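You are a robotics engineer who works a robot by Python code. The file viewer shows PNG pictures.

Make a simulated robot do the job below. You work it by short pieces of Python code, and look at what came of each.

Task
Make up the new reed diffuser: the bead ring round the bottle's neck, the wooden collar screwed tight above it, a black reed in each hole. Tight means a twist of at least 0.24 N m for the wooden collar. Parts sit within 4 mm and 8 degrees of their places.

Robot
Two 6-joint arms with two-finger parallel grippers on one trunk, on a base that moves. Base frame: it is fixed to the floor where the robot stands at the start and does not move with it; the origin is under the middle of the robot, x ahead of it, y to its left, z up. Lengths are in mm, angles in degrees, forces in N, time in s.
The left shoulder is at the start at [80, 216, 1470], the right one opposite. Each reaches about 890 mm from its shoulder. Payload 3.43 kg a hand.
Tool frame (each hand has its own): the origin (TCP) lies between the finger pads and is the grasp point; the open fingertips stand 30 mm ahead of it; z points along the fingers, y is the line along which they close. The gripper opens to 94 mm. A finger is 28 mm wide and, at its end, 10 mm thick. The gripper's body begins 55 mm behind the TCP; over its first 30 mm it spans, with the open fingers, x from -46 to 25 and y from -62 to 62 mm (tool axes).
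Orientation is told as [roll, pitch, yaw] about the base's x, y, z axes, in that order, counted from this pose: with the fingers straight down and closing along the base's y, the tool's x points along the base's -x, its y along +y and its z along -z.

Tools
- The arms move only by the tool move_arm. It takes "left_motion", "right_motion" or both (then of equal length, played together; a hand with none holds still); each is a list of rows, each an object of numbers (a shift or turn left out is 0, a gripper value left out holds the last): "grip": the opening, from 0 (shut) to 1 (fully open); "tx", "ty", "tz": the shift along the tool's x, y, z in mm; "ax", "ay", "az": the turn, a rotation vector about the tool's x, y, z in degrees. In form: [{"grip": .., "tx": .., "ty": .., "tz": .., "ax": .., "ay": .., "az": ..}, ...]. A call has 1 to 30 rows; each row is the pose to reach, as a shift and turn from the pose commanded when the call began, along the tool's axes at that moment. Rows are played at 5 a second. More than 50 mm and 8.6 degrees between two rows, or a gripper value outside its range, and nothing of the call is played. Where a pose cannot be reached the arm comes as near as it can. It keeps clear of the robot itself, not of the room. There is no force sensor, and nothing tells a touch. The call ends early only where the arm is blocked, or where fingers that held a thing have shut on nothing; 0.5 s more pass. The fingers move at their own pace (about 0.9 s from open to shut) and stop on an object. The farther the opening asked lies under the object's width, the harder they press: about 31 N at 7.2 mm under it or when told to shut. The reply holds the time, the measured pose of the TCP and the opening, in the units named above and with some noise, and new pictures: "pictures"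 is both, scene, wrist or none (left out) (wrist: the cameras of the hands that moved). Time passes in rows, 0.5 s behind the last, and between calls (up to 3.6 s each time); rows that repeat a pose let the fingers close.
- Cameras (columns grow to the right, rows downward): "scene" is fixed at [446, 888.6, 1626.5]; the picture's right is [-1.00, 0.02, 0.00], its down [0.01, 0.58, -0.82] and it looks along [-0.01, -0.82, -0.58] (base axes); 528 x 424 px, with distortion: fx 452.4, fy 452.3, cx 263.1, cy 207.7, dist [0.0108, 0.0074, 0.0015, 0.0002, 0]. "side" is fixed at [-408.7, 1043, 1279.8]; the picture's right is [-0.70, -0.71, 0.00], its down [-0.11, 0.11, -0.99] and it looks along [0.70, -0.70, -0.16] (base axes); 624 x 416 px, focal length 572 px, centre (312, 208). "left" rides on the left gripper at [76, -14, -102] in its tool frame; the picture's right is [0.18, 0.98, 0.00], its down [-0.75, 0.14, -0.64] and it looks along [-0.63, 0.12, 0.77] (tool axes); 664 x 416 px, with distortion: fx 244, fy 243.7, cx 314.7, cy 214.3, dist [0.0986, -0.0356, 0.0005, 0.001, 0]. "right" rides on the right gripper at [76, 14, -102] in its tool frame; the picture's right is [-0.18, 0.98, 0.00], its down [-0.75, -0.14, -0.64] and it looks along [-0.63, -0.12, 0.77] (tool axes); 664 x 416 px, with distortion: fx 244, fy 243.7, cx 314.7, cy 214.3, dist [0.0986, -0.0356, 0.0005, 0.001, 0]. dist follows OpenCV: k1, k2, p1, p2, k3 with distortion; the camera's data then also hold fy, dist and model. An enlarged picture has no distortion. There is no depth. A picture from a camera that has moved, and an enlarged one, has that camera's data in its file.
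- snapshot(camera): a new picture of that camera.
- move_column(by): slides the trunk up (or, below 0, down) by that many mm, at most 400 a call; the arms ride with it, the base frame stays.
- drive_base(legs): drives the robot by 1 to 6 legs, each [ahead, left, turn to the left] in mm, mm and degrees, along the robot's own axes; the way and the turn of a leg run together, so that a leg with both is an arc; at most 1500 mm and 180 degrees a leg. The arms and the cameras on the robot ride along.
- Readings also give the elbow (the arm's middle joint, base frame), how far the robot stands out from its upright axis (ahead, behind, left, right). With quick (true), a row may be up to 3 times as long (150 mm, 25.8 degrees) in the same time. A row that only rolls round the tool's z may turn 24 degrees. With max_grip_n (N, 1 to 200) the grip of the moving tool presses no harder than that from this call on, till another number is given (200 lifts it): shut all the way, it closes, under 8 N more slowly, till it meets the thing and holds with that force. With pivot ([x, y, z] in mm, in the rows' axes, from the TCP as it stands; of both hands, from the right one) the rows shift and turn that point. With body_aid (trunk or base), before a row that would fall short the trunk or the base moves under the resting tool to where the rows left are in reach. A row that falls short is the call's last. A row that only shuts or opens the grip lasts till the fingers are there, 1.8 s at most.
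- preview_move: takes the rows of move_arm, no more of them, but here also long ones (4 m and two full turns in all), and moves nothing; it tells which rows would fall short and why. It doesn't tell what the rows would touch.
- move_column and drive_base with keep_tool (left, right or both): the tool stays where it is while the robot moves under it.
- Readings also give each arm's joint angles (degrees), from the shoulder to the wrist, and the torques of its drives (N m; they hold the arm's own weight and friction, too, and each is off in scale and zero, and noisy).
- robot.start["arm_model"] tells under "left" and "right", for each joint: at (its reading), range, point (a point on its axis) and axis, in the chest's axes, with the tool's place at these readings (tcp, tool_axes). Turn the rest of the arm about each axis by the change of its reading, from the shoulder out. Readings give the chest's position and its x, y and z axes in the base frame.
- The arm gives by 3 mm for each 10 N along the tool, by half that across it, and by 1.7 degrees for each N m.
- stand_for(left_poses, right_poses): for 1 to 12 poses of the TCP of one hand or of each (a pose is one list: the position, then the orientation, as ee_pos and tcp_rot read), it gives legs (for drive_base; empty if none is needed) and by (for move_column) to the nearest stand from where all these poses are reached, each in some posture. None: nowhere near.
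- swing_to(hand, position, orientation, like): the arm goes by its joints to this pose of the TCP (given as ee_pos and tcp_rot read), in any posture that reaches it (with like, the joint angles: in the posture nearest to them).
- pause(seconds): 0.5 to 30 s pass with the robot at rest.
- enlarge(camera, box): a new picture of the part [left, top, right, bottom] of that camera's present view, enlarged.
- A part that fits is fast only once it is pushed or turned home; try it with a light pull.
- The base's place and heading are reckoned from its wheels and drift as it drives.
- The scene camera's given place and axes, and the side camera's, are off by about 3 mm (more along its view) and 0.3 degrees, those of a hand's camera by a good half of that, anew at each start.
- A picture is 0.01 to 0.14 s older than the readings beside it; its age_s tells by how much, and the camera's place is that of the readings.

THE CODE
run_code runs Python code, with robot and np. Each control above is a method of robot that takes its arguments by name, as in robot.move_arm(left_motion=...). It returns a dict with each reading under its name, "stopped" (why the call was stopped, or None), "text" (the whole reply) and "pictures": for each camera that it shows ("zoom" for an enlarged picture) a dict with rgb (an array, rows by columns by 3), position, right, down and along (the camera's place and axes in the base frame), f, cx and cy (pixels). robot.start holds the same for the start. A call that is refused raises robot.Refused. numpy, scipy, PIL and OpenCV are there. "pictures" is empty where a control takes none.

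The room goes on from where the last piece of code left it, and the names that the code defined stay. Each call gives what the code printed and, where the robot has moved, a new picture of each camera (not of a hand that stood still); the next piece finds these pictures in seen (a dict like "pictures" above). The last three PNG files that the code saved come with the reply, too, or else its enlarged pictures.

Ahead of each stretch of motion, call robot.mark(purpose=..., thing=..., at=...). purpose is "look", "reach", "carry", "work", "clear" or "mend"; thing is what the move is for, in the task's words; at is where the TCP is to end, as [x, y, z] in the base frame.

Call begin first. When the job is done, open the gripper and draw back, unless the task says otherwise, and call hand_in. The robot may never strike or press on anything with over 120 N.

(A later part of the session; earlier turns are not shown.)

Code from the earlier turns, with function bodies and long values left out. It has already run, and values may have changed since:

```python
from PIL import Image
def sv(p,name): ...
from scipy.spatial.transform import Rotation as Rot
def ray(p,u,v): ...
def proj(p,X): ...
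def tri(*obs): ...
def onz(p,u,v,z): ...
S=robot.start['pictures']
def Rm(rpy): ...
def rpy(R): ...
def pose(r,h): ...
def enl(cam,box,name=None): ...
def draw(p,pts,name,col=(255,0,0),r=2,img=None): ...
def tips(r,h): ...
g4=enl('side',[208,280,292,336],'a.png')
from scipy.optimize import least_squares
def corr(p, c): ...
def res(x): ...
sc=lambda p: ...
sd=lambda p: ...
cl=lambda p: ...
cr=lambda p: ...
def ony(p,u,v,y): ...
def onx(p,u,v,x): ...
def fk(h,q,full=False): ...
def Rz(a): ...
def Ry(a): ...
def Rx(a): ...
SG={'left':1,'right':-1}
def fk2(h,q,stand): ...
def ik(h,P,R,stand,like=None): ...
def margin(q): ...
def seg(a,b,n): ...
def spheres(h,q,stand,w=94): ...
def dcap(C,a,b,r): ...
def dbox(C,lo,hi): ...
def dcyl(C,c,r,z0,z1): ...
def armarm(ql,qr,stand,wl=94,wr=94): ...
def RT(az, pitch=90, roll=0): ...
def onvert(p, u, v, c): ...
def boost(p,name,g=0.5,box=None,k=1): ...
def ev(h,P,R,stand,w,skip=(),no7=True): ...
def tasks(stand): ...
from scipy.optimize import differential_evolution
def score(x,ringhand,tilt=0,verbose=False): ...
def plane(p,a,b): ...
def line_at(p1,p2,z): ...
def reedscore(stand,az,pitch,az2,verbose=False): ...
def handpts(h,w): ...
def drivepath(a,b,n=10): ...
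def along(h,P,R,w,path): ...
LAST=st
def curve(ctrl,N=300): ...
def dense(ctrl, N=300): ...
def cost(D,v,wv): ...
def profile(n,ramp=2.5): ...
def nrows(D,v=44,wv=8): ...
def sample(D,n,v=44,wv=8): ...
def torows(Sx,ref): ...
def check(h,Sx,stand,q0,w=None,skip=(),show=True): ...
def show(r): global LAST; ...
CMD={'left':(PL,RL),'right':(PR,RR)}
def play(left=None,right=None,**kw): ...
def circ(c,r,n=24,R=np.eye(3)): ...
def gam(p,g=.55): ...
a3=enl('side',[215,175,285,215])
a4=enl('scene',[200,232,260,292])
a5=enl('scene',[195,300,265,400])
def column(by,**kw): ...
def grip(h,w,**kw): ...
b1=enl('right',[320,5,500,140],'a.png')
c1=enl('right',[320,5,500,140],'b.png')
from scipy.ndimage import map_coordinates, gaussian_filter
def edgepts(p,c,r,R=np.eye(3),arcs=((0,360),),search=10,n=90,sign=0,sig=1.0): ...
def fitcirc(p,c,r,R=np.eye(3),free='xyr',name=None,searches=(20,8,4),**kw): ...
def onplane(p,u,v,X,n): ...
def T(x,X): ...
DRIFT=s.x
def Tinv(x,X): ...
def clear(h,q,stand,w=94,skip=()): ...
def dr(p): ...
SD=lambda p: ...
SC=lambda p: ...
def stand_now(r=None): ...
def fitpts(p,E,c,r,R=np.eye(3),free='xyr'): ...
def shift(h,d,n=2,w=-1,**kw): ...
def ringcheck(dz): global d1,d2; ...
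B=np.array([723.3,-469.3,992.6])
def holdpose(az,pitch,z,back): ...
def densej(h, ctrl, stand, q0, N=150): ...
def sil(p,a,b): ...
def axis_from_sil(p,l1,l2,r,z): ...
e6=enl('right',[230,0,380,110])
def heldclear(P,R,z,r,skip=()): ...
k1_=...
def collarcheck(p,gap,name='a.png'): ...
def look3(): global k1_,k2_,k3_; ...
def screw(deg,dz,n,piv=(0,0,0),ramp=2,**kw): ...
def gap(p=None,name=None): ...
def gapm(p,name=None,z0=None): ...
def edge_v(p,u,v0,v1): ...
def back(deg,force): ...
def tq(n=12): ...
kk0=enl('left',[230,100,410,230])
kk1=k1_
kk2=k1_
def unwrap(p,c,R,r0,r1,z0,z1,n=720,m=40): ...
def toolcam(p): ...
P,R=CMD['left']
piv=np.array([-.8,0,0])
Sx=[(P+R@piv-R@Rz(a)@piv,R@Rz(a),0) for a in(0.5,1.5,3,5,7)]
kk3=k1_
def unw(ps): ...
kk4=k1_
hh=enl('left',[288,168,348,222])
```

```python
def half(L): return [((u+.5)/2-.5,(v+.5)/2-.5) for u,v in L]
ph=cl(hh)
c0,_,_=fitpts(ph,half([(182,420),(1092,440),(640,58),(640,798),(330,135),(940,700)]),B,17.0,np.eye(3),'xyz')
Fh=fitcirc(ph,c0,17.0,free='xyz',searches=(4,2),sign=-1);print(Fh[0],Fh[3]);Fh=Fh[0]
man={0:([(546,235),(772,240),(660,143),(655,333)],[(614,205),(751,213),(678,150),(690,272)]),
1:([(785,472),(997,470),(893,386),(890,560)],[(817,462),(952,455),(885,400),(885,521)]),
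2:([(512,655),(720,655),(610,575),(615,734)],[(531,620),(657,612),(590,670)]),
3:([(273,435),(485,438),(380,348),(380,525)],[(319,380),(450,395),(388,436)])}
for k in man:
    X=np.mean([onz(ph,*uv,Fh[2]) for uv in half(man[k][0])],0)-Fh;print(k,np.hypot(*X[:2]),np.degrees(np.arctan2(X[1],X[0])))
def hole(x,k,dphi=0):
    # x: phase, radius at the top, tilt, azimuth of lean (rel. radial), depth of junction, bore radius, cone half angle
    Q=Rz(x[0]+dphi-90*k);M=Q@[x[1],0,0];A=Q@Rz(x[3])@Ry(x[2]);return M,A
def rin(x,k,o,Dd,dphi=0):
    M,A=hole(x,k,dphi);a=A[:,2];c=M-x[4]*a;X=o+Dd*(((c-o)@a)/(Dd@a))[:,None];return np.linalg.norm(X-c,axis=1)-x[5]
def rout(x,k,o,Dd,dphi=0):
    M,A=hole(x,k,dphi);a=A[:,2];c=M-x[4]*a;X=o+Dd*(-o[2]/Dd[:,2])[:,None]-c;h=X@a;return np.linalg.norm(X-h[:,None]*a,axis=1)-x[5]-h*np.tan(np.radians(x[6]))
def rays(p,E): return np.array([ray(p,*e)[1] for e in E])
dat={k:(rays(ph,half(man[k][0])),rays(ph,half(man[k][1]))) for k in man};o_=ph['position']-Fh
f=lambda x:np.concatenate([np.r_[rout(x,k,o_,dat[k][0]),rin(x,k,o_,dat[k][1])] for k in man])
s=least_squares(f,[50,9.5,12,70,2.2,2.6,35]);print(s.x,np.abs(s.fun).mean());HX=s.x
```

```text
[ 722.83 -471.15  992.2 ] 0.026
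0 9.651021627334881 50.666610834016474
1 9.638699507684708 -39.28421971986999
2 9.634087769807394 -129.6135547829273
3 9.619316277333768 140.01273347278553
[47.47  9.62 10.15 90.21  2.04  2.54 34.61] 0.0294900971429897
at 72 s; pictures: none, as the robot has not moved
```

```python
def rimpts(x,k,dphi=0,n=36):
    M,A=hole(x,k,dphi);a=A[:,2];c=M-x[4]*a;t=np.tan(np.radians(x[6]));I=[];O=[]
    for th in np.linspace(0,2*np.pi,n,endpoint=False):
        e=A@[np.cos(th),np.sin(th),0];p0=c+x[5]*e;d=a+t*e;I.append(p0);O.append(p0+d*(-p0[2]/d[2]))
    return np.array(I),np.array(O)
def snap(p,g,uv,search):
    out=[];n=len(uv)
    for i in range(n):
        t=uv[(i+1)%n]-uv[i-1];nn=np.array([t[1],-t[0]])/np.linalg.norm(t);s=np.arange(-search,search+.01,.2);xy=uv[i]+s[:,None]*nn
        d=np.abs(np.gradient(map_coordinates(g,[xy[:,1],xy[:,0]],order=3)));j=d.argmax();out.append((*xy[j],d[j]*5*(0<j<len(s)-1)))
    return np.array(out)
views=[(ph,Fh)]
for p,uv in((cr(c1),(344,291)),(cr(b1),(353,275))):
    views.append((p,fitcirc(p,onz(p,*uv,993),17.0,free='xyz',arcs=((200,400-70),),searches=(8,4,2))[0] if 0 else fitcirc(p,onz(p,*uv,993),17.0,free='xyz',searches=(8,4,2))[0]))
for p in(kk0,kk1):
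    P,R=toolcam(p);p=cl(p);views.append((p,fitcirc(p,P+R@[-2.3,.1,9.75],17.0,free='xyz',searches=(3,2),sign=-1)[0]))
x=np.r_[HX,np.zeros(3*len(views))]
for it,se in enumerate((6,4,2.5,2)):
    obs=[]
    for j,(p,F) in enumerate(views):
        g=gaussian_filter((p['rgb'].astype(float).mean(2)/255)**.55,.9);e=x[7+3*j:10+3*j];Fj=F+[e[0],e[1],0];o=p['position']-Fj
        for k in range(4):
            I,O=rimpts(x,k,e[2]);EI=snap(p,g,proj(p,I+Fj),se);EO=snap(p,g,proj(p,O+Fj),se)
            Di=(I-o)/np.linalg.norm(I-o,axis=1)[:,None];vis=rout(x,k,o,Di,e[2])<-.35
            Do=(O-o)/np.linalg.norm(O-o,axis=1)[:,None];ri=rin(x,k,o,Do,e[2]);vo=(ri>.4)|(ri<0)
            obs.append((j,k,rays(p,EI[vis&(EI[:,2]>.004),:2]),rays(p,EO[vo&(EO[:,2]>.004),:2])))
    def f(x):
        r=[x[7:]*.01,x[9:10]*10]
        for j,k,Di,Do in obs:
            e=x[7+3*j:10+3*j];o=views[j][0]['position']-views[j][1]-[e[0],e[1],0]
            if len(Di):r.append(rin(x,k,o,Di,e[2]))
            if len(Do):r.append(rout(x,k,o,Do,e[2]))
        return np.concatenate(r)
    s=least_squares(f,x,loss='cauchy',f_scale=.06);x=s.x
    cov=np.linalg.inv(s.jac.T@s.jac)*np.median(np.abs(s.fun))**2*2.2
    print(x[:7],np.sqrt(np.diag(cov))[:7],np.median(np.abs(s.fun)),len(s.fun))
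print(x[7:].reshape(-1,3));HX=x[:7]
for j,nm in((0,'a.png'),(1,'b.png')):
    p,F=views[j];e=x[7+3*j:10+3*j];Fj=F+[e[0],e[1],0];pts=[]
    for k in range(4):
        I,O=rimpts(x,k,e[2],18);pts+=list(I+Fj)+list(O+Fj)
    im=draw(p,pts,None,r=1,img=gam(p,.7));Image.fromarray(im).resize((1328,830),Image.BICUBIC).save(nm)
sv(a5,'c.png')
```

```text
[47.51  9.56 10.01 89.34  2.05  2.49 34.28] [0.09 0.01 0.16 1.03 0.02 0.01 0.4 ] 0.06074973080738644 1212
[47.52  9.54  9.95 89.75  2.02  2.48 34.72] [0.09 0.01 0.14 0.97 0.02 0.01 0.38] 0.0561428594921054 1198
[47.51  9.54  9.98 89.79  2.02  2.49 34.68] [0.09 0.01 0.14 0.94 0.02 0.01 0.36] 0.05382240311614117 1190
[47.49  9.54  9.99 89.83  2.01  2.48 34.8 ] [0.08 0.01 0.12 0.81 0.02 0.01 0.32] 0.04883527158226081 1178
[[-0.    0.01 -0.  ]
 [-0.03 -0.35  0.68]
 [-0.02 -0.33  0.21]
 [ 0.02  0.02  0.99]
 [ 0.02  0.01  0.25]]
at 72 s; pictures: a.png, b.png, c.png
```

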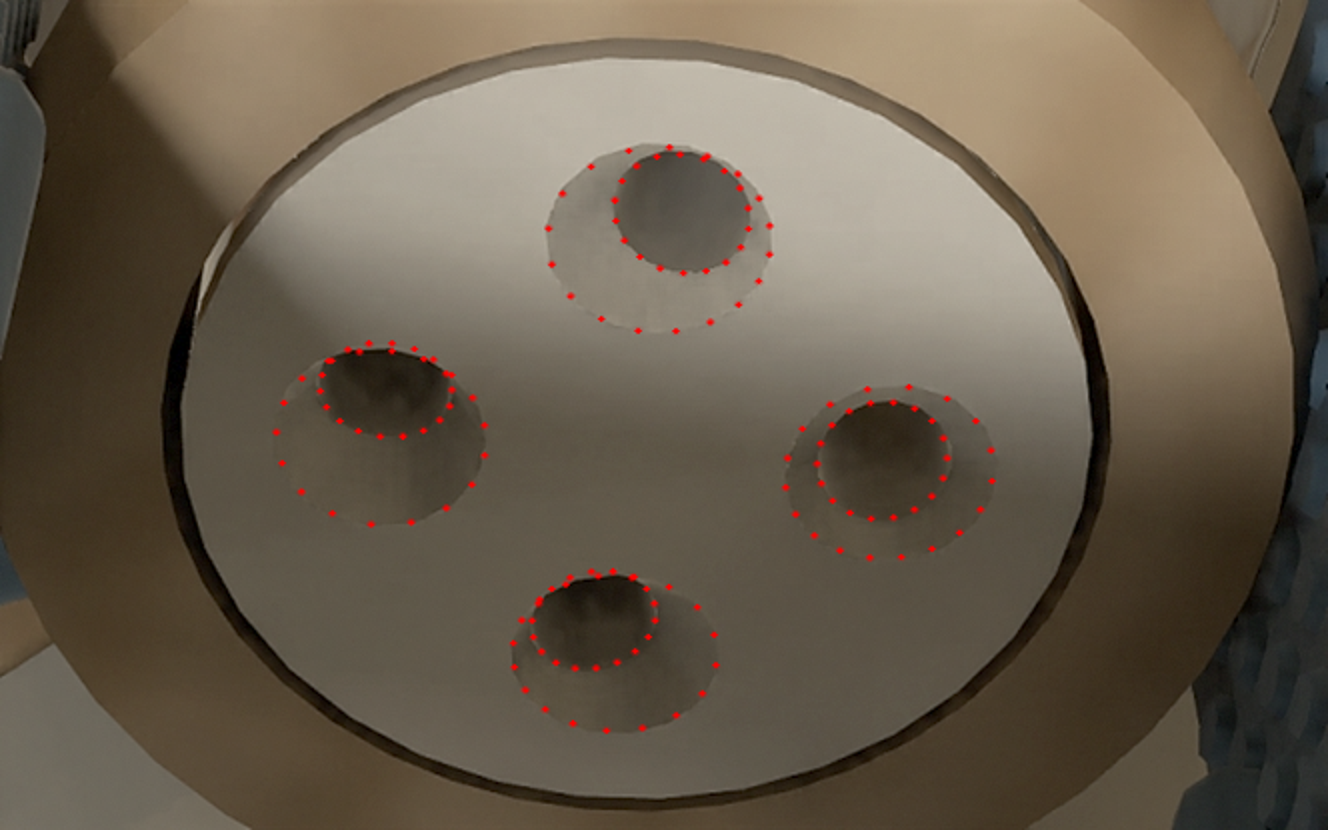

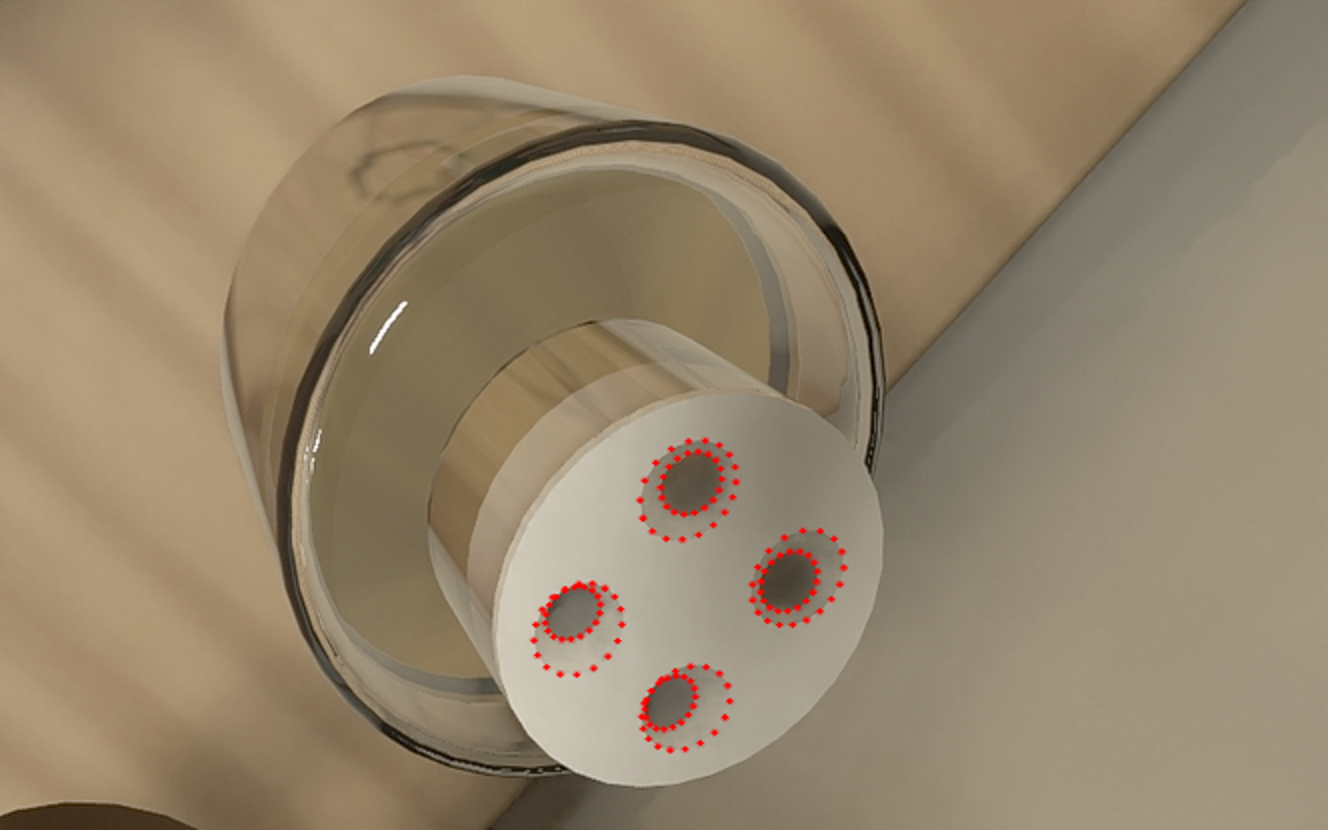

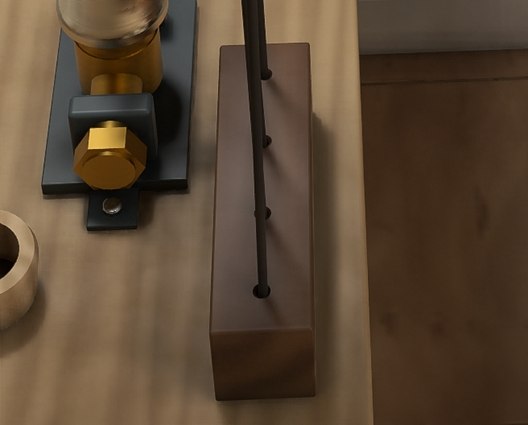

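```python
RT_=[tri((sd(a3),*u),(sc(a4),*v)) for u,v in zip([(103.5,315),(238,291),(347,274),(499.5,255)],[(243.5,421),(221.5,290),(214.5,190),(229.5,71)])]
print(RT_)
RB_=[tri((sd(g4),*u),(sc(a5),*v)) for u,v in zip([(144,176),(256,142),(361.5,110),(468.5,80)],[(262.5,291),(262,213),(263,141),(264,74)])]
print(RB_)
RTOP=[t[0] for t in RT_]
for t,b in zip(RTOP,RB_): d=t-b[0];print(np.degrees(d[:2]/d[2]))
def rot_between(a,b):
    a=np.array(a,float)/np.linalg.norm(a);b=np.array(b,float)/np.linalg.norm(b);v=np.cross(a,b);s=np.linalg.norm(v)
    return np.eye(3) if s<1e-9 else Rot.from_rotvec(v/s*np.arctan2(s,a@b)).as_matrix()
B=np.array([723.5,-470,992.5])
def viewpose(az=-15,pitch=3,z=990,back=90): return holdpose(az,pitch,z,back)
def rscore(x,p,verbose=False):
    stand=(x[0],x[1],x[2],1501);Tk={}
    for i in(0,3):
        R=RT(x[3],p);G=T(DRIFT,RTOP[i])[0]-[0,0,16];sk=['reed%d'%j for j in range(i,4)]
        for nm,d in(('pick',0),('up',60)): Tk[nm+str(i)]=ev('left',G-15*R[:,2]+[0,0,d],R,stand,20,sk,False)
    for k in range(4):
        M,A=hole(HX,k);a=A[:,2];R=rot_between([0,0,1],a)@RT(x[4],p)
        for L in(240,105): Tk['ins%d_%d'%(k,L)]=ev('left',B+M+L*a-15*R[:,2],R,stand,4,('wall',),False)
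    P,R=viewpose(x[5]);q=ik('right',P,R,stand,np.array(LAST['right_joint angles']))
    Tk['view']=(-99,-99,None,'') if q is None else (margin(q),clear('right',q,stand,85,('wall',))[0][0],q,clear('right',q,stand,85)[:2])
    if verbose:
        for k,v in Tk.items(): print('  ',k,v)
    j2=min(t[2][1] if t[2] is not None else -99 for t in Tk.values())
    return -min(min(t[0] for t in Tk.values())*3,min(t[1] for k,t in Tk.items() if k[:2] not in('pi','up')),(j2+12)*3)+0.01*np.hypot(x[0]-277,x[1]+137)
for p in(45,60):
    o=differential_evolution(rscore,[(-20,280),(-240,-60),(-45,0),(30,80),(-70,-25),(-30,-8)],args=(p,),maxiter=25,popsize=8,seed=0,polish=False)
    print(p,o.x,o.fun);rscore(o.x,p,True)
```

```text
[(array([ 492.43,  381.13, 1105.98]), [0.02, 0.02]), (array([ 499.52,  338.66, 1105.97]), [0.22, 0.22]), (array([ 503.11,  303.96, 1106.05]), [0.09, 0.09]), (array([ 501.75,  258.71, 1106.09]), [0.22, 0.22])]
[(array([496.41, 381.  , 907.91]), [0.2, 0.2]), (array([498.38, 341.04, 908.04]), [0.12, 0.12]), (array([499.71, 301.82, 908.51]), [0.17, 0.17]), (array([500.86, 261.03, 908.08]), [0.21, 0.21])]
[-1.15  0.04]
[ 0.33 -0.69]
[0.99 0.62]
[ 0.26 -0.67]
45 [   0.64 -230.39  -13.49   77.81  -44.46  -25.25] -45.28288459337593
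   pick0 (np.float64(38.65313285848798), 97.6, array([ 53.35,  12.5 ,   0.  , 100.57, -26.58, -76.35,  35.61]), 'tap')
   up0 (np.float64(29.571661168227863), 152.4, array([ 53.35,  15.95,   0.  , 107.23, -25.86, -85.43,  31.08]), 'tap')
   pick3 (np.float64(29.045487510286648), 17.1, array([ 37.34,   4.08,   0.  , 111.46, -34.97, -85.95,  47.  ]), 'reed2')
   up3 (np.float64(20.197648748314805), 39.6, array([ 37.34,   8.05,   0.  , 118.28, -35.01, -94.8 ,  40.82]), 'reed2')
   ins0_240 (np.float64(46.763473506938325), 161.4, array([-17.97,  33.03,   0.  ,  89.13,  11.23, -68.24, -11.99]), 'cactus')
   ins0_105 (np.float64(49.187697644245546), 57.4, array([-18.45,  31.43,   0.  ,  67.19,  14.22, -45.15, -17.63]), 'cactus')
   ins1_240 (np.float64(43.76684922000371), 159.2, array([-13.87,  48.99,   0.  ,  64.01,  20.13, -71.23, -12.14]), 'cactus')
   ins1_105 (np.float64(30.86635888101931), 61.5, array([-16.04,  44.31,   0.  ,  48.87,  22.49, -51.98, -18.06]), 'cactus')
   ins2_240 (np.float64(27.34001319512754), 204.0, array([-21.98,  60.78,   0.  ,  45.34,   5.67, -71.55,  -8.99]), 'cactus')
   ins2_105 (np.float64(21.14851907347642), 84.0, array([-21.71,  51.96,   0.  ,  39.15,   6.63, -56.66, -11.07]), 'bottle')
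   ins3_240 (np.float64(40.537634854048775), 160.7, array([-26.92,  42.12,   0.  ,  77.71,  -4.34, -74.46,  -8.78]), 'rail')
   ins3_105 (np.float64(44.93579677913192), 83.5, array([-24.55,  36.77,   0.  ,  62.94,  -3.07, -54.24,  -9.81]), 'bottle')
   view (np.float64(21.447420559276836), 48.2, array([-28.46,  23.42,   0.  ,  39.45,  64.97,  45.38, 126.15]), [(32.6, 'wall', 0), (48.2, 'bottle', 101)])
60 [   8.59 -235.85  -23.36   39.44  -46.19  -19.67] -32.12674866606607
   pick0 (np.float64(24.936410231011834), 129.2, array([ 82.06,  18.17,   0.  ,  99.04,   9.5 , -88.64, -17.07]), 'tap')
   up0 (np.float64(16.822458703876876), 167.0, array([ 82.06,  22.22,   0.  , 104.66,   9.59, -98.18, -15.46]), 'tap')
   pick3 (np.float64(22.648692301555897), 12.2, array([ 70.29,   4.84,   0.  , 117.31,   3.74, -92.35,  -6.34]), 'reed2')
   up3 (np.float64(11.662360723518802), 34.3, array([  70.29,    9.94,    0.  ,  123.21,    3.84, -103.34,   -5.61]), 'reed2')
   ins0_240 (np.float64(24.823665186086586), 160.0, array([ -8.11,  34.88,   0.  ,  94.44,   8.91, -90.18, -11.7 ]), 'cactus')
   ins0_105 (np.float64(46.94663045689285), 74.2, array([ -8.6 ,  30.38,   0.  ,  76.6 ,   9.27, -68.05, -14.83]), 'cactus')
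   ins1_240 (np.float64(24.281786265043962), 168.5, array([ -3.56,  50.74,   0.  ,  66.99,  18.01, -90.72, -12.01]), 'cactus')
   ins1_105 (np.float64(38.110743989697596), 80.8, array([ -5.73,  43.71,   0.  ,  56.11,  17.82, -73.05, -15.58]), 'cactus')
   ins2_240 (np.float64(25.721119563770955), 207.7, array([-12.31,  62.69,   0.  ,  46.21,   4.13, -89.28,  -9.7 ]), 'cactus')
   ins2_105 (np.float64(25.759685289668326), 84.9, array([-12.05,  52.04,   0.  ,  43.76,   4.34, -76.23, -10.93]), 'bottle')
   ins3_240 (np.float64(20.530300798538804), 184.1, array([-17.87,  44.14,   0.  ,  80.68,  -6.19, -94.47,  -9.79]), 'rail')
   ins3_105 (np.float64(39.46275098701173), 84.0, array([-15.48,  36.73,   0.  ,  69.27,  -5.12, -75.54, -10.1 ]), 'bottle')
   view (np.float64(12.39753450547915), 37.6, array([-35.29,  28.61,   0.  ,  30.4 ,  53.09,  40.88, 136.66]), [(27.1, 'wall', 0), (37.6, 'rail', 12)])
at 72 s; pictures: none, as the robot has not moved
```

```python
sn=stand_now()
for W2 in[(70,-170,-20),(80,-165,-21),(75,-175,-20)]:
    print(W2,rscore([*W2,62,-44,-15],50))
    leg,path=drivepath(sn,(*W2,sn[3]),30)
    qR=np.array(LAST['right_joint angles']);qL=ik('left',CMD['left'][0]+[0,0,55],RT(-100),sn)
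    cR=[clear('right',qR,s,94) for s in path];cL=[clear('left',qL,s,62) for s in path]
    for c in(cR,cL):
        best={}
        for cc in c:
            for v,n,i in cc: best[n]=min(best.get(n,999),v)
        print(sorted((v,k) for k,v in best.items())[:5])
    print(leg,fk2('right',qR,path[-1])['P'],qL)
rscore([75,-175,-20,62,-44,-15],50,True)
```

```text
(70, -170, -20) 7.063178816203548
[(10.2, 'bottle'), (13.5, 'table'), (15.8, 'smallc'), (22.0, 'wall'), (28.1, 'pot')]
[(31.3, 'wall'), (33.8, 'bottle'), (67.0, 'cactus'), (87.9, 'rail'), (127.9, 'pot')]
[np.float64(-171.66101647446342), np.float64(-119.75542209047467), np.float64(11.285070968781884)] [ 561.86 -407.92  909.42] [ -29.28   33.12    0.     71.52    0.   -104.64  -39.43]
(80, -165, -21) 13.205727453363203
[(10.2, 'bottle'), (13.5, 'table'), (17.4, 'smallc'), (22.0, 'wall'), (28.7, 'pot')]
[(31.3, 'wall'), (33.8, 'bottle'), (67.2, 'cactus'), (90.0, 'rail'), (128.7, 'pot')]
[np.float64(-163.77961792159664), np.float64(-112.30914358788425), np.float64(10.285070968781884)] [ 567.64 -411.47  909.42] [ -29.28   33.12    0.     71.52    0.   -104.64  -39.43]
(75, -175, -20) 7.789592654105718
[(10.2, 'bottle'), (13.5, 'table'), (19.4, 'smallc'), (22.0, 'wall'), (28.9, 'pot')]
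[(31.3, 'wall'), (33.8, 'bottle'), (67.3, 'cactus'), (88.4, 'rail'), (128.8, 'pot')]
[np.float64(-164.97888743596644), np.float64(-122.10299674040085), np.float64(11.285070968781884)] [ 566.86 -412.92  909.42] [ -29.28   33.12    0.     71.52    0.   -104.64  -39.43]
   pick0 (np.float64(26.5362963815586), 129.8, array([ 72.93,  -1.61,   0.  , 120.46,  -5.92, -79.26,   8.08]), 'tap')
   up0 (np.float64(19.797518290646337), 168.6, array([ 72.93,   3.14,   0.  , 127.2 ,  -5.82, -90.69,   6.9 ]), 'tap')
   pick3 (np.float64(14.717922762222429), 13.4, array([ 53.38, -13.91,   0.  , 132.28, -18.09, -82.39,  25.16]), 'reed2')
   up3 (np.float64(7.188912720118111), 36.9, array([ 53.38,  -8.57,   0.  , 139.81, -17.99, -94.63,  21.18]), 'reed2')
   ins0_240 (np.float64(36.13473186016839), 160.8, array([-22.02,  28.44,   0.  , 100.4 ,   1.38, -78.87,  -1.7 ]), 'cactus')
   ins0_105 (np.float64(59.13909991956089), 63.3, array([-22.05,  24.42,   0.  ,  81.41,   1.61, -55.86,  -2.32]), 'cactus')
   ins1_240 (np.float64(32.09513993136595), 169.5, array([-15.81,  41.93,   0.  ,  80.32,  13.01, -82.9 ,  -1.53]), 'cactus')
   ins1_105 (np.float64(50.15457299288474), 68.0, array([-18.2 ,  34.97,   0.  ,  68.15,  12.7 , -63.76,  -3.7 ]), 'cactus')
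   ins2_240 (np.float64(29.77874898840851), 208.6, array([-23.94,  53.91,   0.  ,  61.33,   0.22, -85.22,   0.06]), 'cactus')
   ins2_105 (np.float64(39.62266781322073), 84.2, array([-23.99,  43.29,   0.  ,  57.62,   0.2 , -70.9 ,   0.06]), 'bottle')
   ins3_240 (np.float64(29.36276048701896), 166.8, array([-30.66,  39.35,   0.  ,  85.5 , -11.95, -85.64,  -0.32]), 'rail')
   ins3_105 (np.float64(48.5492463330079), 83.6, array([-28.19,  31.66,   0.  ,  74.07, -11.29, -66.45,   1.37]), 'bottle')
   view (np.float64(36.3230303804624), 46.0, array([-21.82,   5.98,   0.  ,  64.9 ,  47.61,  23.03, 135.68]), [(46.0, 'rail', 10), (48.6, 'bottle', 101)])
at 72 s; pictures: none, as the robot has not moved
```

```python
W2=(25,-188,-20,sn[3]);rscore([*W2[:3],62,-44,-22],50,True)
Pv,Rv=viewpose(-22,2,998,110);PR_,RR_=CMD['right'];PL_,RL_=CMD['left'];azL=rpy(RL_)[2];print(Pv,azL)
DR=dense([[*PR_,-22,10,180,88],[*(PR_-70*RR_[:,2]),-22,10,180,88],[*(Pv-[-5,2,50]),-22,5,180,88],[*Pv,-22,2,180,88]])
DL=dense([[*PL_,azL,90,0,62],[*(PL_+[0,0,45]),azL+5,90,0,62],[*(PL_+[0,5,80]),-85,90,0,40]])
n=max(nrows(DR,35),nrows(DL));SR=sample(DR,n);SL=sample(DL,n)
QR=check('right',SR,sn,LAST['right_joint angles']);QL=check('left',SL,sn,LAST['left_joint angles']);print([round(armarm(a,b,sn,62,88)) for a,b in zip(QL,QR)]);print([(s[0][2].round(),round(s[2])) for s in SL])
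leg,path=drivepath(sn,W2,20);print(leg,along('right',Pv,Rv,88,path))
print([(clear('left',QL[-1],s,40)[0][0],round(armarm(QL[-1],ik('right',Pv,Rv,s,QR[-1]),s,40,88))) for s in path]);print([ik('right',Pv,Rv,s,QR[-1]) for s in path[::6]])
```

```text
pick0 (np.float64(33.86059291781241), 129.8, array([ 67.89,   4.72,   0.  , 113.14,  -9.19, -78.86,  12.69]), 'tap')
   up0 (np.float64(25.455038564954876), 168.6, array([ 67.89,   9.07,   0.  , 119.6 ,  -9.02, -89.54,  10.97]), 'tap')
   pick3 (np.float64(22.042696292855084), 13.4, array([ 50.15,  -5.89,   0.  , 124.96, -19.94, -83.97,  27.63]), 'reed2')
   up3 (np.float64(15.065249957158215), 36.9, array([ 50.15,  -0.9 ,   0.  , 131.93, -19.91, -95.23,  23.56]), 'reed2')
   ins0_240 (np.float64(39.13737131122758), 160.8, array([-17.13,  32.57,   0.  ,  93.04,   5.25, -75.86,  -5.88]), 'cactus')
   ins0_105 (np.float64(54.952277521512926), 63.3, array([-17.38,  29.63,   0.  ,  72.95,   6.15, -52.93,  -8.15]), 'cactus')
   ins1_240 (np.float64(36.459829153687295), 169.5, array([-11.95,  47.53,   0.  ,  69.35,  15.66, -78.54,  -6.16]), 'cactus')
   ins1_105 (np.float64(38.05136518859668), 68.0, array([-14.19,  41.71,   0.  ,  56.05,  16.21, -59.55,  -9.56]), 'cactus')
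   ins2_240 (np.float64(30.119457926975542), 208.6, array([-20.03,  60.34,   0.  ,  48.12,   2.22, -78.53,  -3.75]), 'cactus')
   ins2_105 (np.float64(25.792974527932927), 84.2, array([-19.93,  50.54,   0.  ,  43.79,   2.46, -64.42,  -4.46]), 'bottle')
   ins3_240 (np.float64(33.33077097092196), 166.8, array([-25.89,  42.9 ,   0.  ,  78.66,  -8.96, -81.67,  -3.67]), 'rail')
   ins3_105 (np.float64(47.87253406911658), 83.6, array([-23.51,  36.38,   0.  ,  65.87,  -8.29, -62.25,  -2.94]), 'bottle')
   view (np.float64(28.235904075394828), 48.3, array([-27.88,  19.22,   0.  ,  46.24,  57.89,  35.96, 129.51]), [(48.3, 'bottle', 101), (57.2, 'cactus', 111)])
[ 621.57 -428.82 1001.84] -135.99999999999997
right 9 rows; joint margin 27.1 step 5 [((8.4, 108), 'bottle'), ((14.3, 87), 'table'), ((26.9, 134), 'wall'), ((30.2, 26), 'smallc'), ((32.1, 113), 'pot')] end [-34.29 -19.96   0.    90.87  58.07  29.85 126.63]
left 9 rows; joint margin 5.8 step 8 [((12.7, 104), 'bottle'), ((31.7, 78), 'wall'), ((59.9, 99), 'cactus'), ((94.5, 107), 'pot'), ((121.2, 101), 'table')] end [ -29.02   33.15    0.     76.02    0.   -109.17  -24.69]
[38, 52, 76, 94, 95, 86, 76, 70, 68]
[(np.float64(1011.0), 62), (np.float64(1027.0), 60), (np.float64(1042.0), 57), (np.float64(1054.0), 54), (np.float64(1063.0), 50), (np.float64(1071.0), 47), (np.float64(1077.0), 43), (np.float64(1081.0), 41), (np.float64(1082.0), 40)]
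[np.float64(-204.49248517294023), np.float64(-155.514383478205), np.float64(11.285070968781884)] (35.5, (54.8, 'rail', 10))
[(38.4, 77), (41.9, 70), (45.2, 62), (48.5, 56), (51.6, 51), (54.6, 47), (57.6, 44), (60.4, 43), (63.2, 42), (65.8, 40), (68.3, 39), (70.8, 36), (73.1, 26), (75.3, 16), (77.5, 6), (76.1, -3), (68.5, -10), (61.4, -14), (55.0, -13), (49.4, -7)]
[array([-34.29, -19.96,   0.  ,  90.87,  58.07,  29.85, 126.63]), array([-32.82, -10.01,   0.  ,  82.9 ,  63.35,  30.62, 121.27]), array([-31.22,   0.6 ,   0.  ,  72.03,  64.89,  32.42, 120.15]), array([-29.56,  12.59,   0.  ,  56.78,  62.36,  35.48, 123.95])]
at 72 s; pictures: none, as the robot has not moved
```

```python
PIT=50;AZP=62
G=T(DRIFT,RTOP[3])[0]-[0,0,16];Rg=RT(AZP,PIT)
qt=np.array([38,3.,0,139,-15,-100,25]);kt=fk2('left',qt,sn);print(kt['P'],fk2('left',qt,W2)['P'],G-60*Rg[:,2],ik('left',G-60*Rg[:,2],Rg,W2))
q0=ik('left',PL_,RL_,sn)
DL=densej('left',[[*PL_,*q0[4:],62],[*(PL_+[0,0,55]),0,-104,q0[6]+3,62],[722,-445,1130,0,-109,-55,50],[760,-280,1195,-4,-107,-25,30],[850,-60,1215,-10,-103,10,24],[*kt['P'],*qt[4:],24]],sn,q0)
n=max(nrows(DR,35),nrows(DL));SL=sample(DL,n);SR=sample(DR,n)
QR=check('right',SR,sn,LAST['right_joint angles']);QL=check('left',SL,sn,LAST['left_joint angles']);print([round(armarm(a,b,sn,62,88)) for a,b in zip(QL,QR)])
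print([(clear('left',QL[-1],s,24)[0],round(armarm(QL[-1],ik('right',Pv,Rv,s,QR[-1]),s,40,88))) for s in path])
print(robot.preview_move(left_motion=torows(SL,CMD['left']),right_motion=torows(SR,CMD['right']))['text'])
```

```text
[ 860.39  106.46 1220.44] [ 550.33  164.45 1220.44] [ 477.82  226.4  1136.05] [ 46.92  -7.08   0.   132.98 -21.69 -91.32  27.75]
right 26 rows; joint margin 26.5 step 2 [((8.4, 102), 'bottle'), ((13.7, 87), 'table'), ((25.5, 134), 'wall'), ((30.1, 26), 'smallc'), ((32.1, 113), 'pot')] end [-34.29 -19.96   0.    90.87  58.07  29.85 126.63]
left 26 rows; joint margin 4.0 step 11 [((12.7, 104), 'bottle'), ((32.0, 78), 'wall'), ((48.3, 107), 'cactus'), ((55.4, 134), 'card'), ((94.1, 107), 'pot')] end [  38.    3.    0.  139.  -15. -100.   25.]
[35, 42, 55, 72, 88, 106, 124, 144, 166, 189, 213, 236, 256, 256, 256, 256, 256, 256, 256, 256, 256, 256, 256, 256, 256, 256]
[((64.7, 'card', 134), 256), ((61.4, 'card', 134), 256), ((62.0, 'card', 134), 256), ((66.2, 'card', 107), 256), ((69.2, 'card', 107), 256), ((75.4, 'card', 107), 256), ((84.1, 'card', 107), 256), ((94.6, 'card', 107), 256), ((106.5, 'card', 107), 256), ((119.4, 'card', 107), 256), ((132.7, 'card', 104), 256), ((146.1, 'card', 101), 256), ((160.1, 'card', 101), 256), ((174.4, 'card', 101), 256), ((174.8, 'reed3', 134), 256), ((161.8, 'reed3', 134), 256), ((149.7, 'reed3', 134), 256), ((138.5, 'reed3', 134), 256), ((128.6, 'reed3', 134), 256), ((120.2, 'reed3', 134), 256)]
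every row is in reach
at 72 s; pictures: scene, side
```

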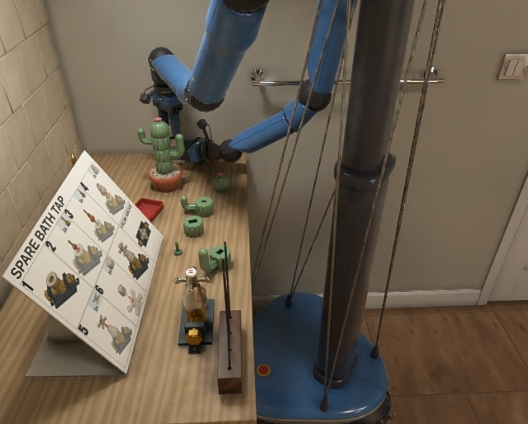

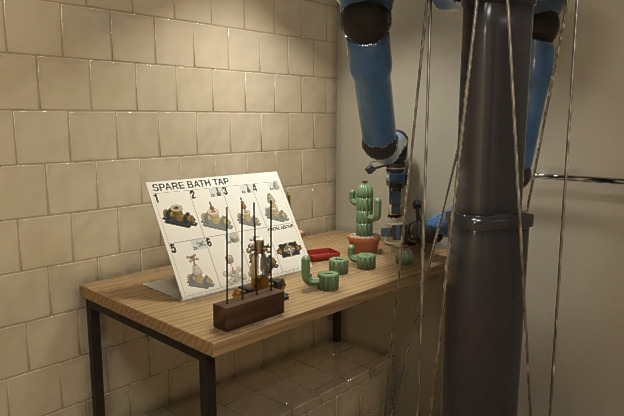

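```python
robot.mark(purpose='clear',thing='wooden collar and bottle',at=[622,-429,1002])
r=grip('left',62);r=grip('right',88)
r=play(SL,SR)
v1=enl('right',[200,20,420,200],'a.png');v2=enl('side',[378,190,420,250],'b.png');rpre2=LAST
```

```text
t 72.3 stopped None stand [ 276.15 -136.58  -31.29 1501.1 ]
left [ 723.9 -469.2 1002.1] [   0.     0.3 -135.9] 62.4 [-29.4  32.5   0.   62.7  -0.1 -95.3 -75.2] [-0.48 17.49 -0.46  7.07 -0.08 -0.01  0.07]
right [ 712.  -465.9  909.6] [  0.   79.9 158. ] 65.7 [-26.    0.4   0.   59.   40.8  25.6 145.1] [ 0.28 12.61  0.53  4.98 -0.3   0.62 -0.07]
t 73.1 stopped None stand [ 276.45 -136.58  -31.29 1501.1 ]
left [ 724.4 -469.  1002. ] [   0.     0.2 -135.9] 62.4 [-29.3  32.5   0.   62.7  -0.1 -95.2 -75.3] [-0.38 17.72 -0.5   6.7  -0.04  0.    0.13]
right [ 713.7 -466.1  908.6] [  0.   79.8 158. ] 87.7 [-25.9   0.5   0.   58.9  40.6  25.7 145.3] [ 0.1  12.84  0.49  4.64 -0.36  0.83 -0.09]
t 78.8 stopped None stand [ 276.15 -136.38  -31.29 1501.1 ]
left [ 859.5  107.1 1218.1] [-11.1 -42.4  44.6] 23.5 [  38.1    3.     0.   138.9  -14.9 -100.1   25.2] [-0.45  8.1  -0.03  5.13 -0.32  0.67  0.19]
right [ 620.7 -428.4 1002.4] [ -6.   87.9 151.9] 87.7 [-34.3 -20.1   0.   91.2  58.4  29.7 126.5] [-0.59  3.46  0.51  5.36 -0.44  0.62 -0.16]
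at 79 s; pictures: scene, right, left, side, a.png, b.png
```

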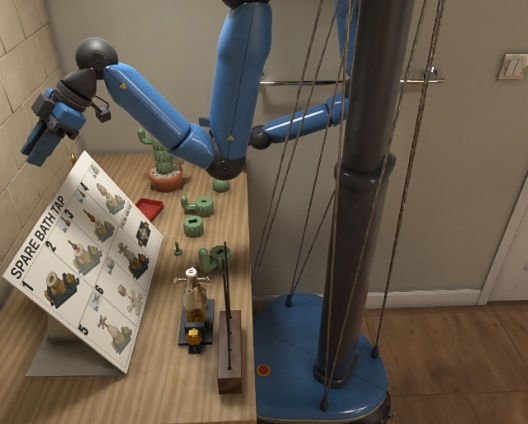

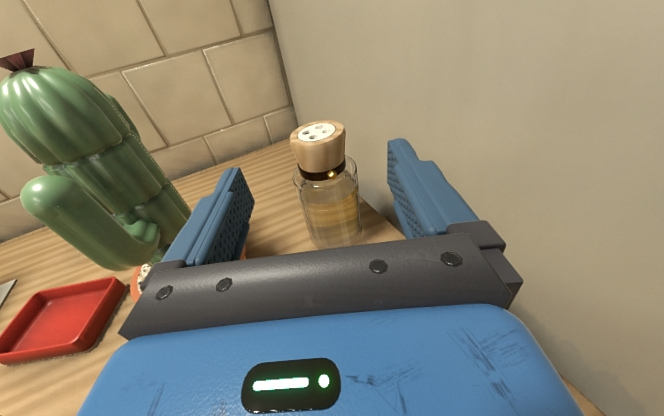

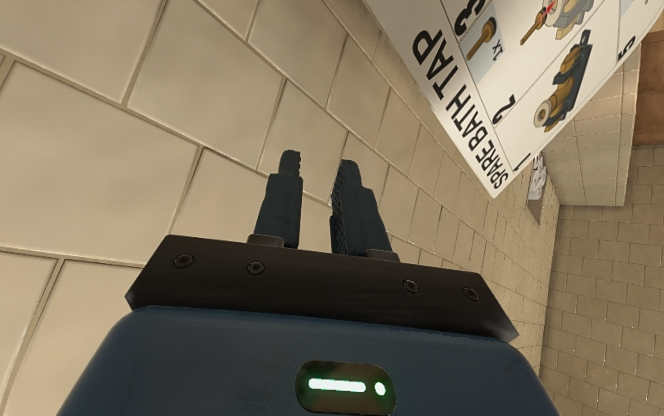

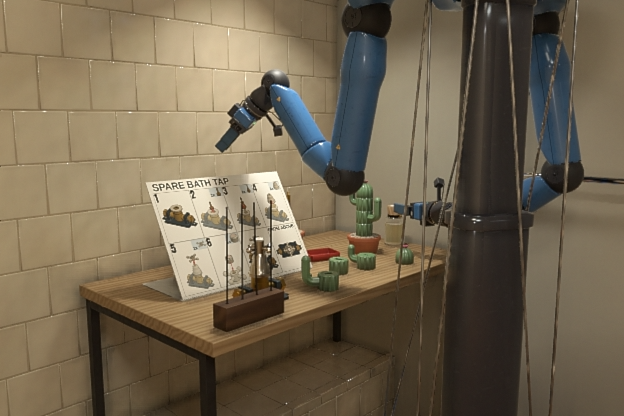

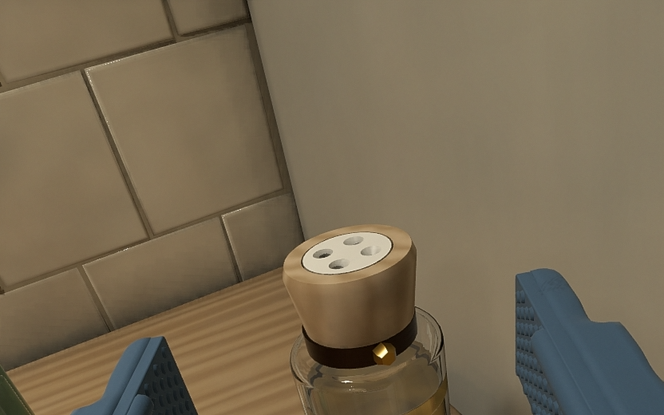

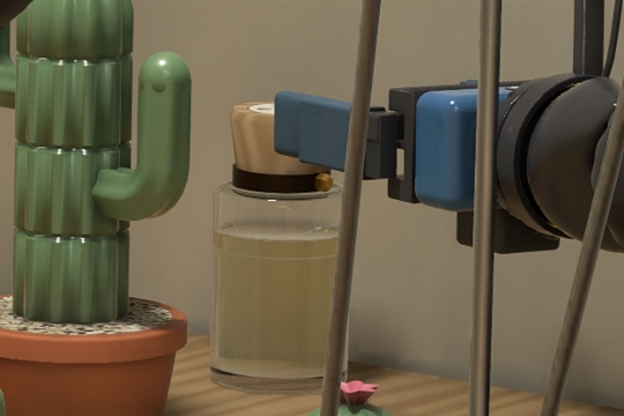

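```python
w0=robot.snapshot(camera='right')['pictures']['right']
robot.mark(purpose='reach',thing='black reed',at=[497,255,1101])
leg,path=drivepath(stand_now(),W2,20)
r=robot.drive_base(legs=[[float(x) for x in leg]],keep_tool='right');show(r)
for h in SG: CMD[h]=pose(LAST,h)
sn=stand_now()
v3=enl('right',[280,105,356,160],'a.png');w1=robot.snapshot(camera='right')['pictures']['right']
def around(cam,X,hw,hh_=None):
    f={'side':SD,'scene':SC}[cam];u,v=proj(f(S[cam]),X);hh_=hh_ or hw
    return enl(cam,[max(0,u-hw),max(0,v-hh_),u+hw,v+hh_])
P,R=CMD['left']
v4=around('side',P+10*R[:,2],24);v5=around('scene',P+10*R[:,2],26)
draw(SD(v4),tips(LAST,'left'),'b.png',r=1);draw(SC(v5),tips(LAST,'left'),'c.png',r=1)
```

```text
t 84.6 stopped None stand [  22.16 -187.06  -20.13 1501.4 ]
left [ 551.1  164.7 1218.6] [-10.9 -42.4  55.7] 23.5 [  38.     3.1    0.   138.8  -15.  -100.1   25.2] [-0.24  8.01  0.16  5.3  -0.26  0.73  0.02]
right [ 618.9 -427.8 1002.4] [ -0.2  88.  157.9] 87.7 [-29.3  14.6   0.   54.1  61.6  35.9 124.9] [-0.09 19.12  0.48  5.21 -0.58  0.56 -0.16]
at 85 s; pictures: scene, right, left, side, a.png, b.png, c.png
```

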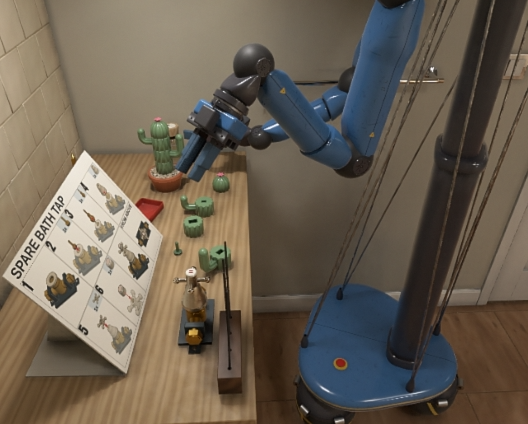

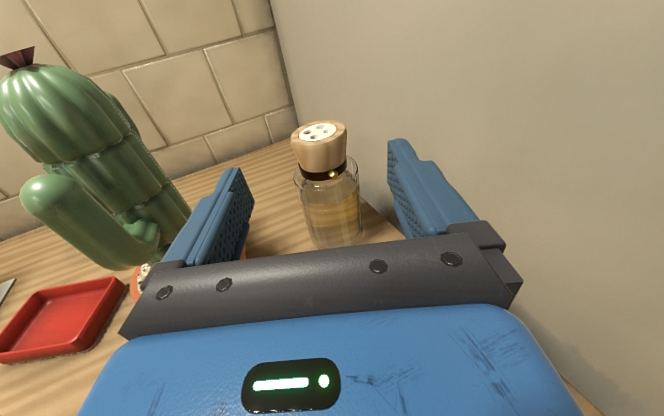

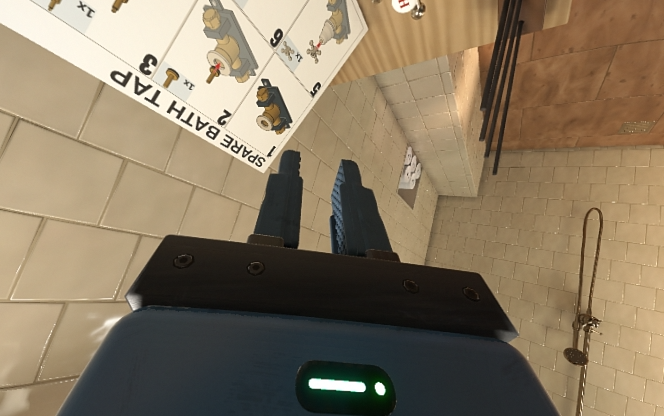

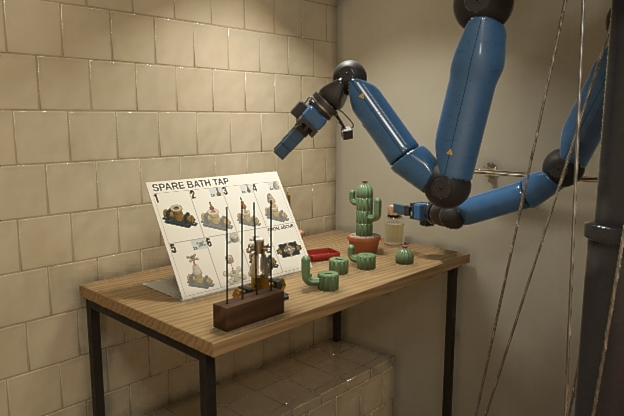

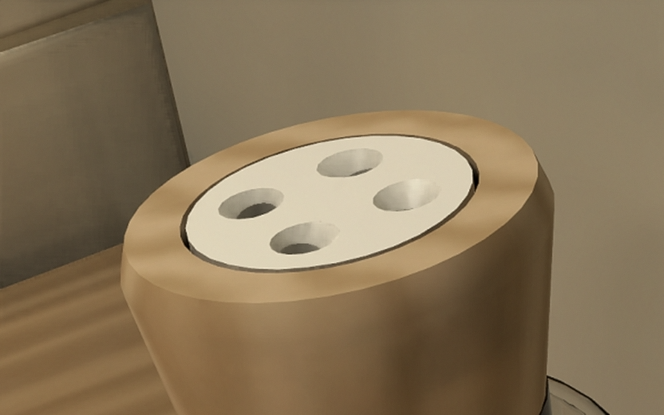

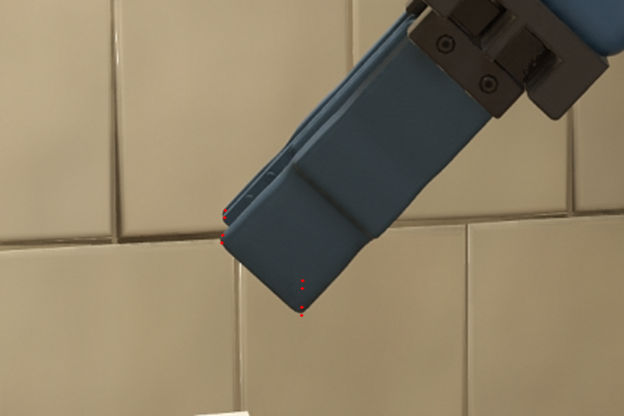

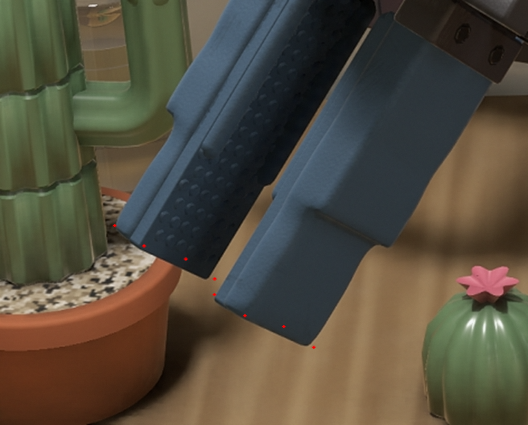

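```python
ZG=14.;GD=11.
def reedgrasp(i):
    top=T(DRIFT,RTOP[i])[0];bot=T(DRIFT,RB_[i][0])[0];a=(top-bot)/np.linalg.norm(top-bot)
    R=rot_between([0,0,1],a)@RT(AZP,PIT);return top-GD*a-ZG*R[:,2],R
def apr(R):
    # az,pitch,roll of a tool orientation
    z=R[:,2];az=np.degrees(np.arctan2(z[1],z[0]));p=np.degrees(np.arcsin(-z[2]));M=RT(az,p).T@R
    return [az,p,np.degrees(np.arctan2(M[1,0],M[0,0]))]
Pg,Rg=reedgrasp(3);P,R=CMD['left']
DL=dense([[*P,*apr(R),24],[*(Pg-45*Rg[:,2]+[0,0,30]),*apr(Rg),22],[*(Pg-25*Rg[:,2]+[0,0,10]),*apr(Rg),20],[*Pg,*apr(Rg),20]])
n=nrows(DL,32);SL=sample(DL,n);check('left',SL,sn,LAST['left_joint angles'])
SR=[(*CMD['right'],14)]*n
pv=robot.preview_move(left_motion=torows(SL,CMD['left']))['text'];print(pv)
if pv.startswith('every'):
    r=play(SL,SR)
    P,R=pose(LAST,'left');top=T(DRIFT,RTOP[3])[0]
    v4=around('side',top,24);v5=around('scene',top,26);v6=enl('left',[220,40,420,240])
    draw(SD(v4),tips(LAST,'left')+[top],'a.png',r=1);draw(SC(v5),tips(LAST,'left')+[top],'b.png',r=1);draw(cl(v6),[top,top-[0,0,50],top-[0,0,100]],'c.png',r=1)
```

```text
left 8 rows; joint margin 8.7 step 6 [((3.0, 130), 'reed3'), ((12.7, 128), 'reed2'), ((52.4, 128), 'reed1'), ((69.2, 107), 'tap'), ((92.8, 128), 'reed0')] end [ 49.63  -5.39   0.   124.97 -20.89 -84.43  27.69]
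every row is in reach
t 86.6 stopped None stand [  22.76 -187.56  -20.13 1501.2 ]
left [ 489.6  251.4 1106.8] [  0.3 -40.3  61.7] 20.5 [ 49.9  -5.6   0.  125.3 -20.4 -84.5  27.4] [-0.79  6.51 -0.61  6.86 -0.49  0.76  0.18]
right [ 618.6 -427.7 1002.5] [ -0.7  87.9 157.5] 26.1 [-29.3  14.6   0.   54.1  61.8  35.7 124.8] [ 0.4  19.98  0.44  4.93 -0.79  0.67 -0.07]
at 87 s; pictures: scene, right, left, side, a.png, b.png, c.png
```

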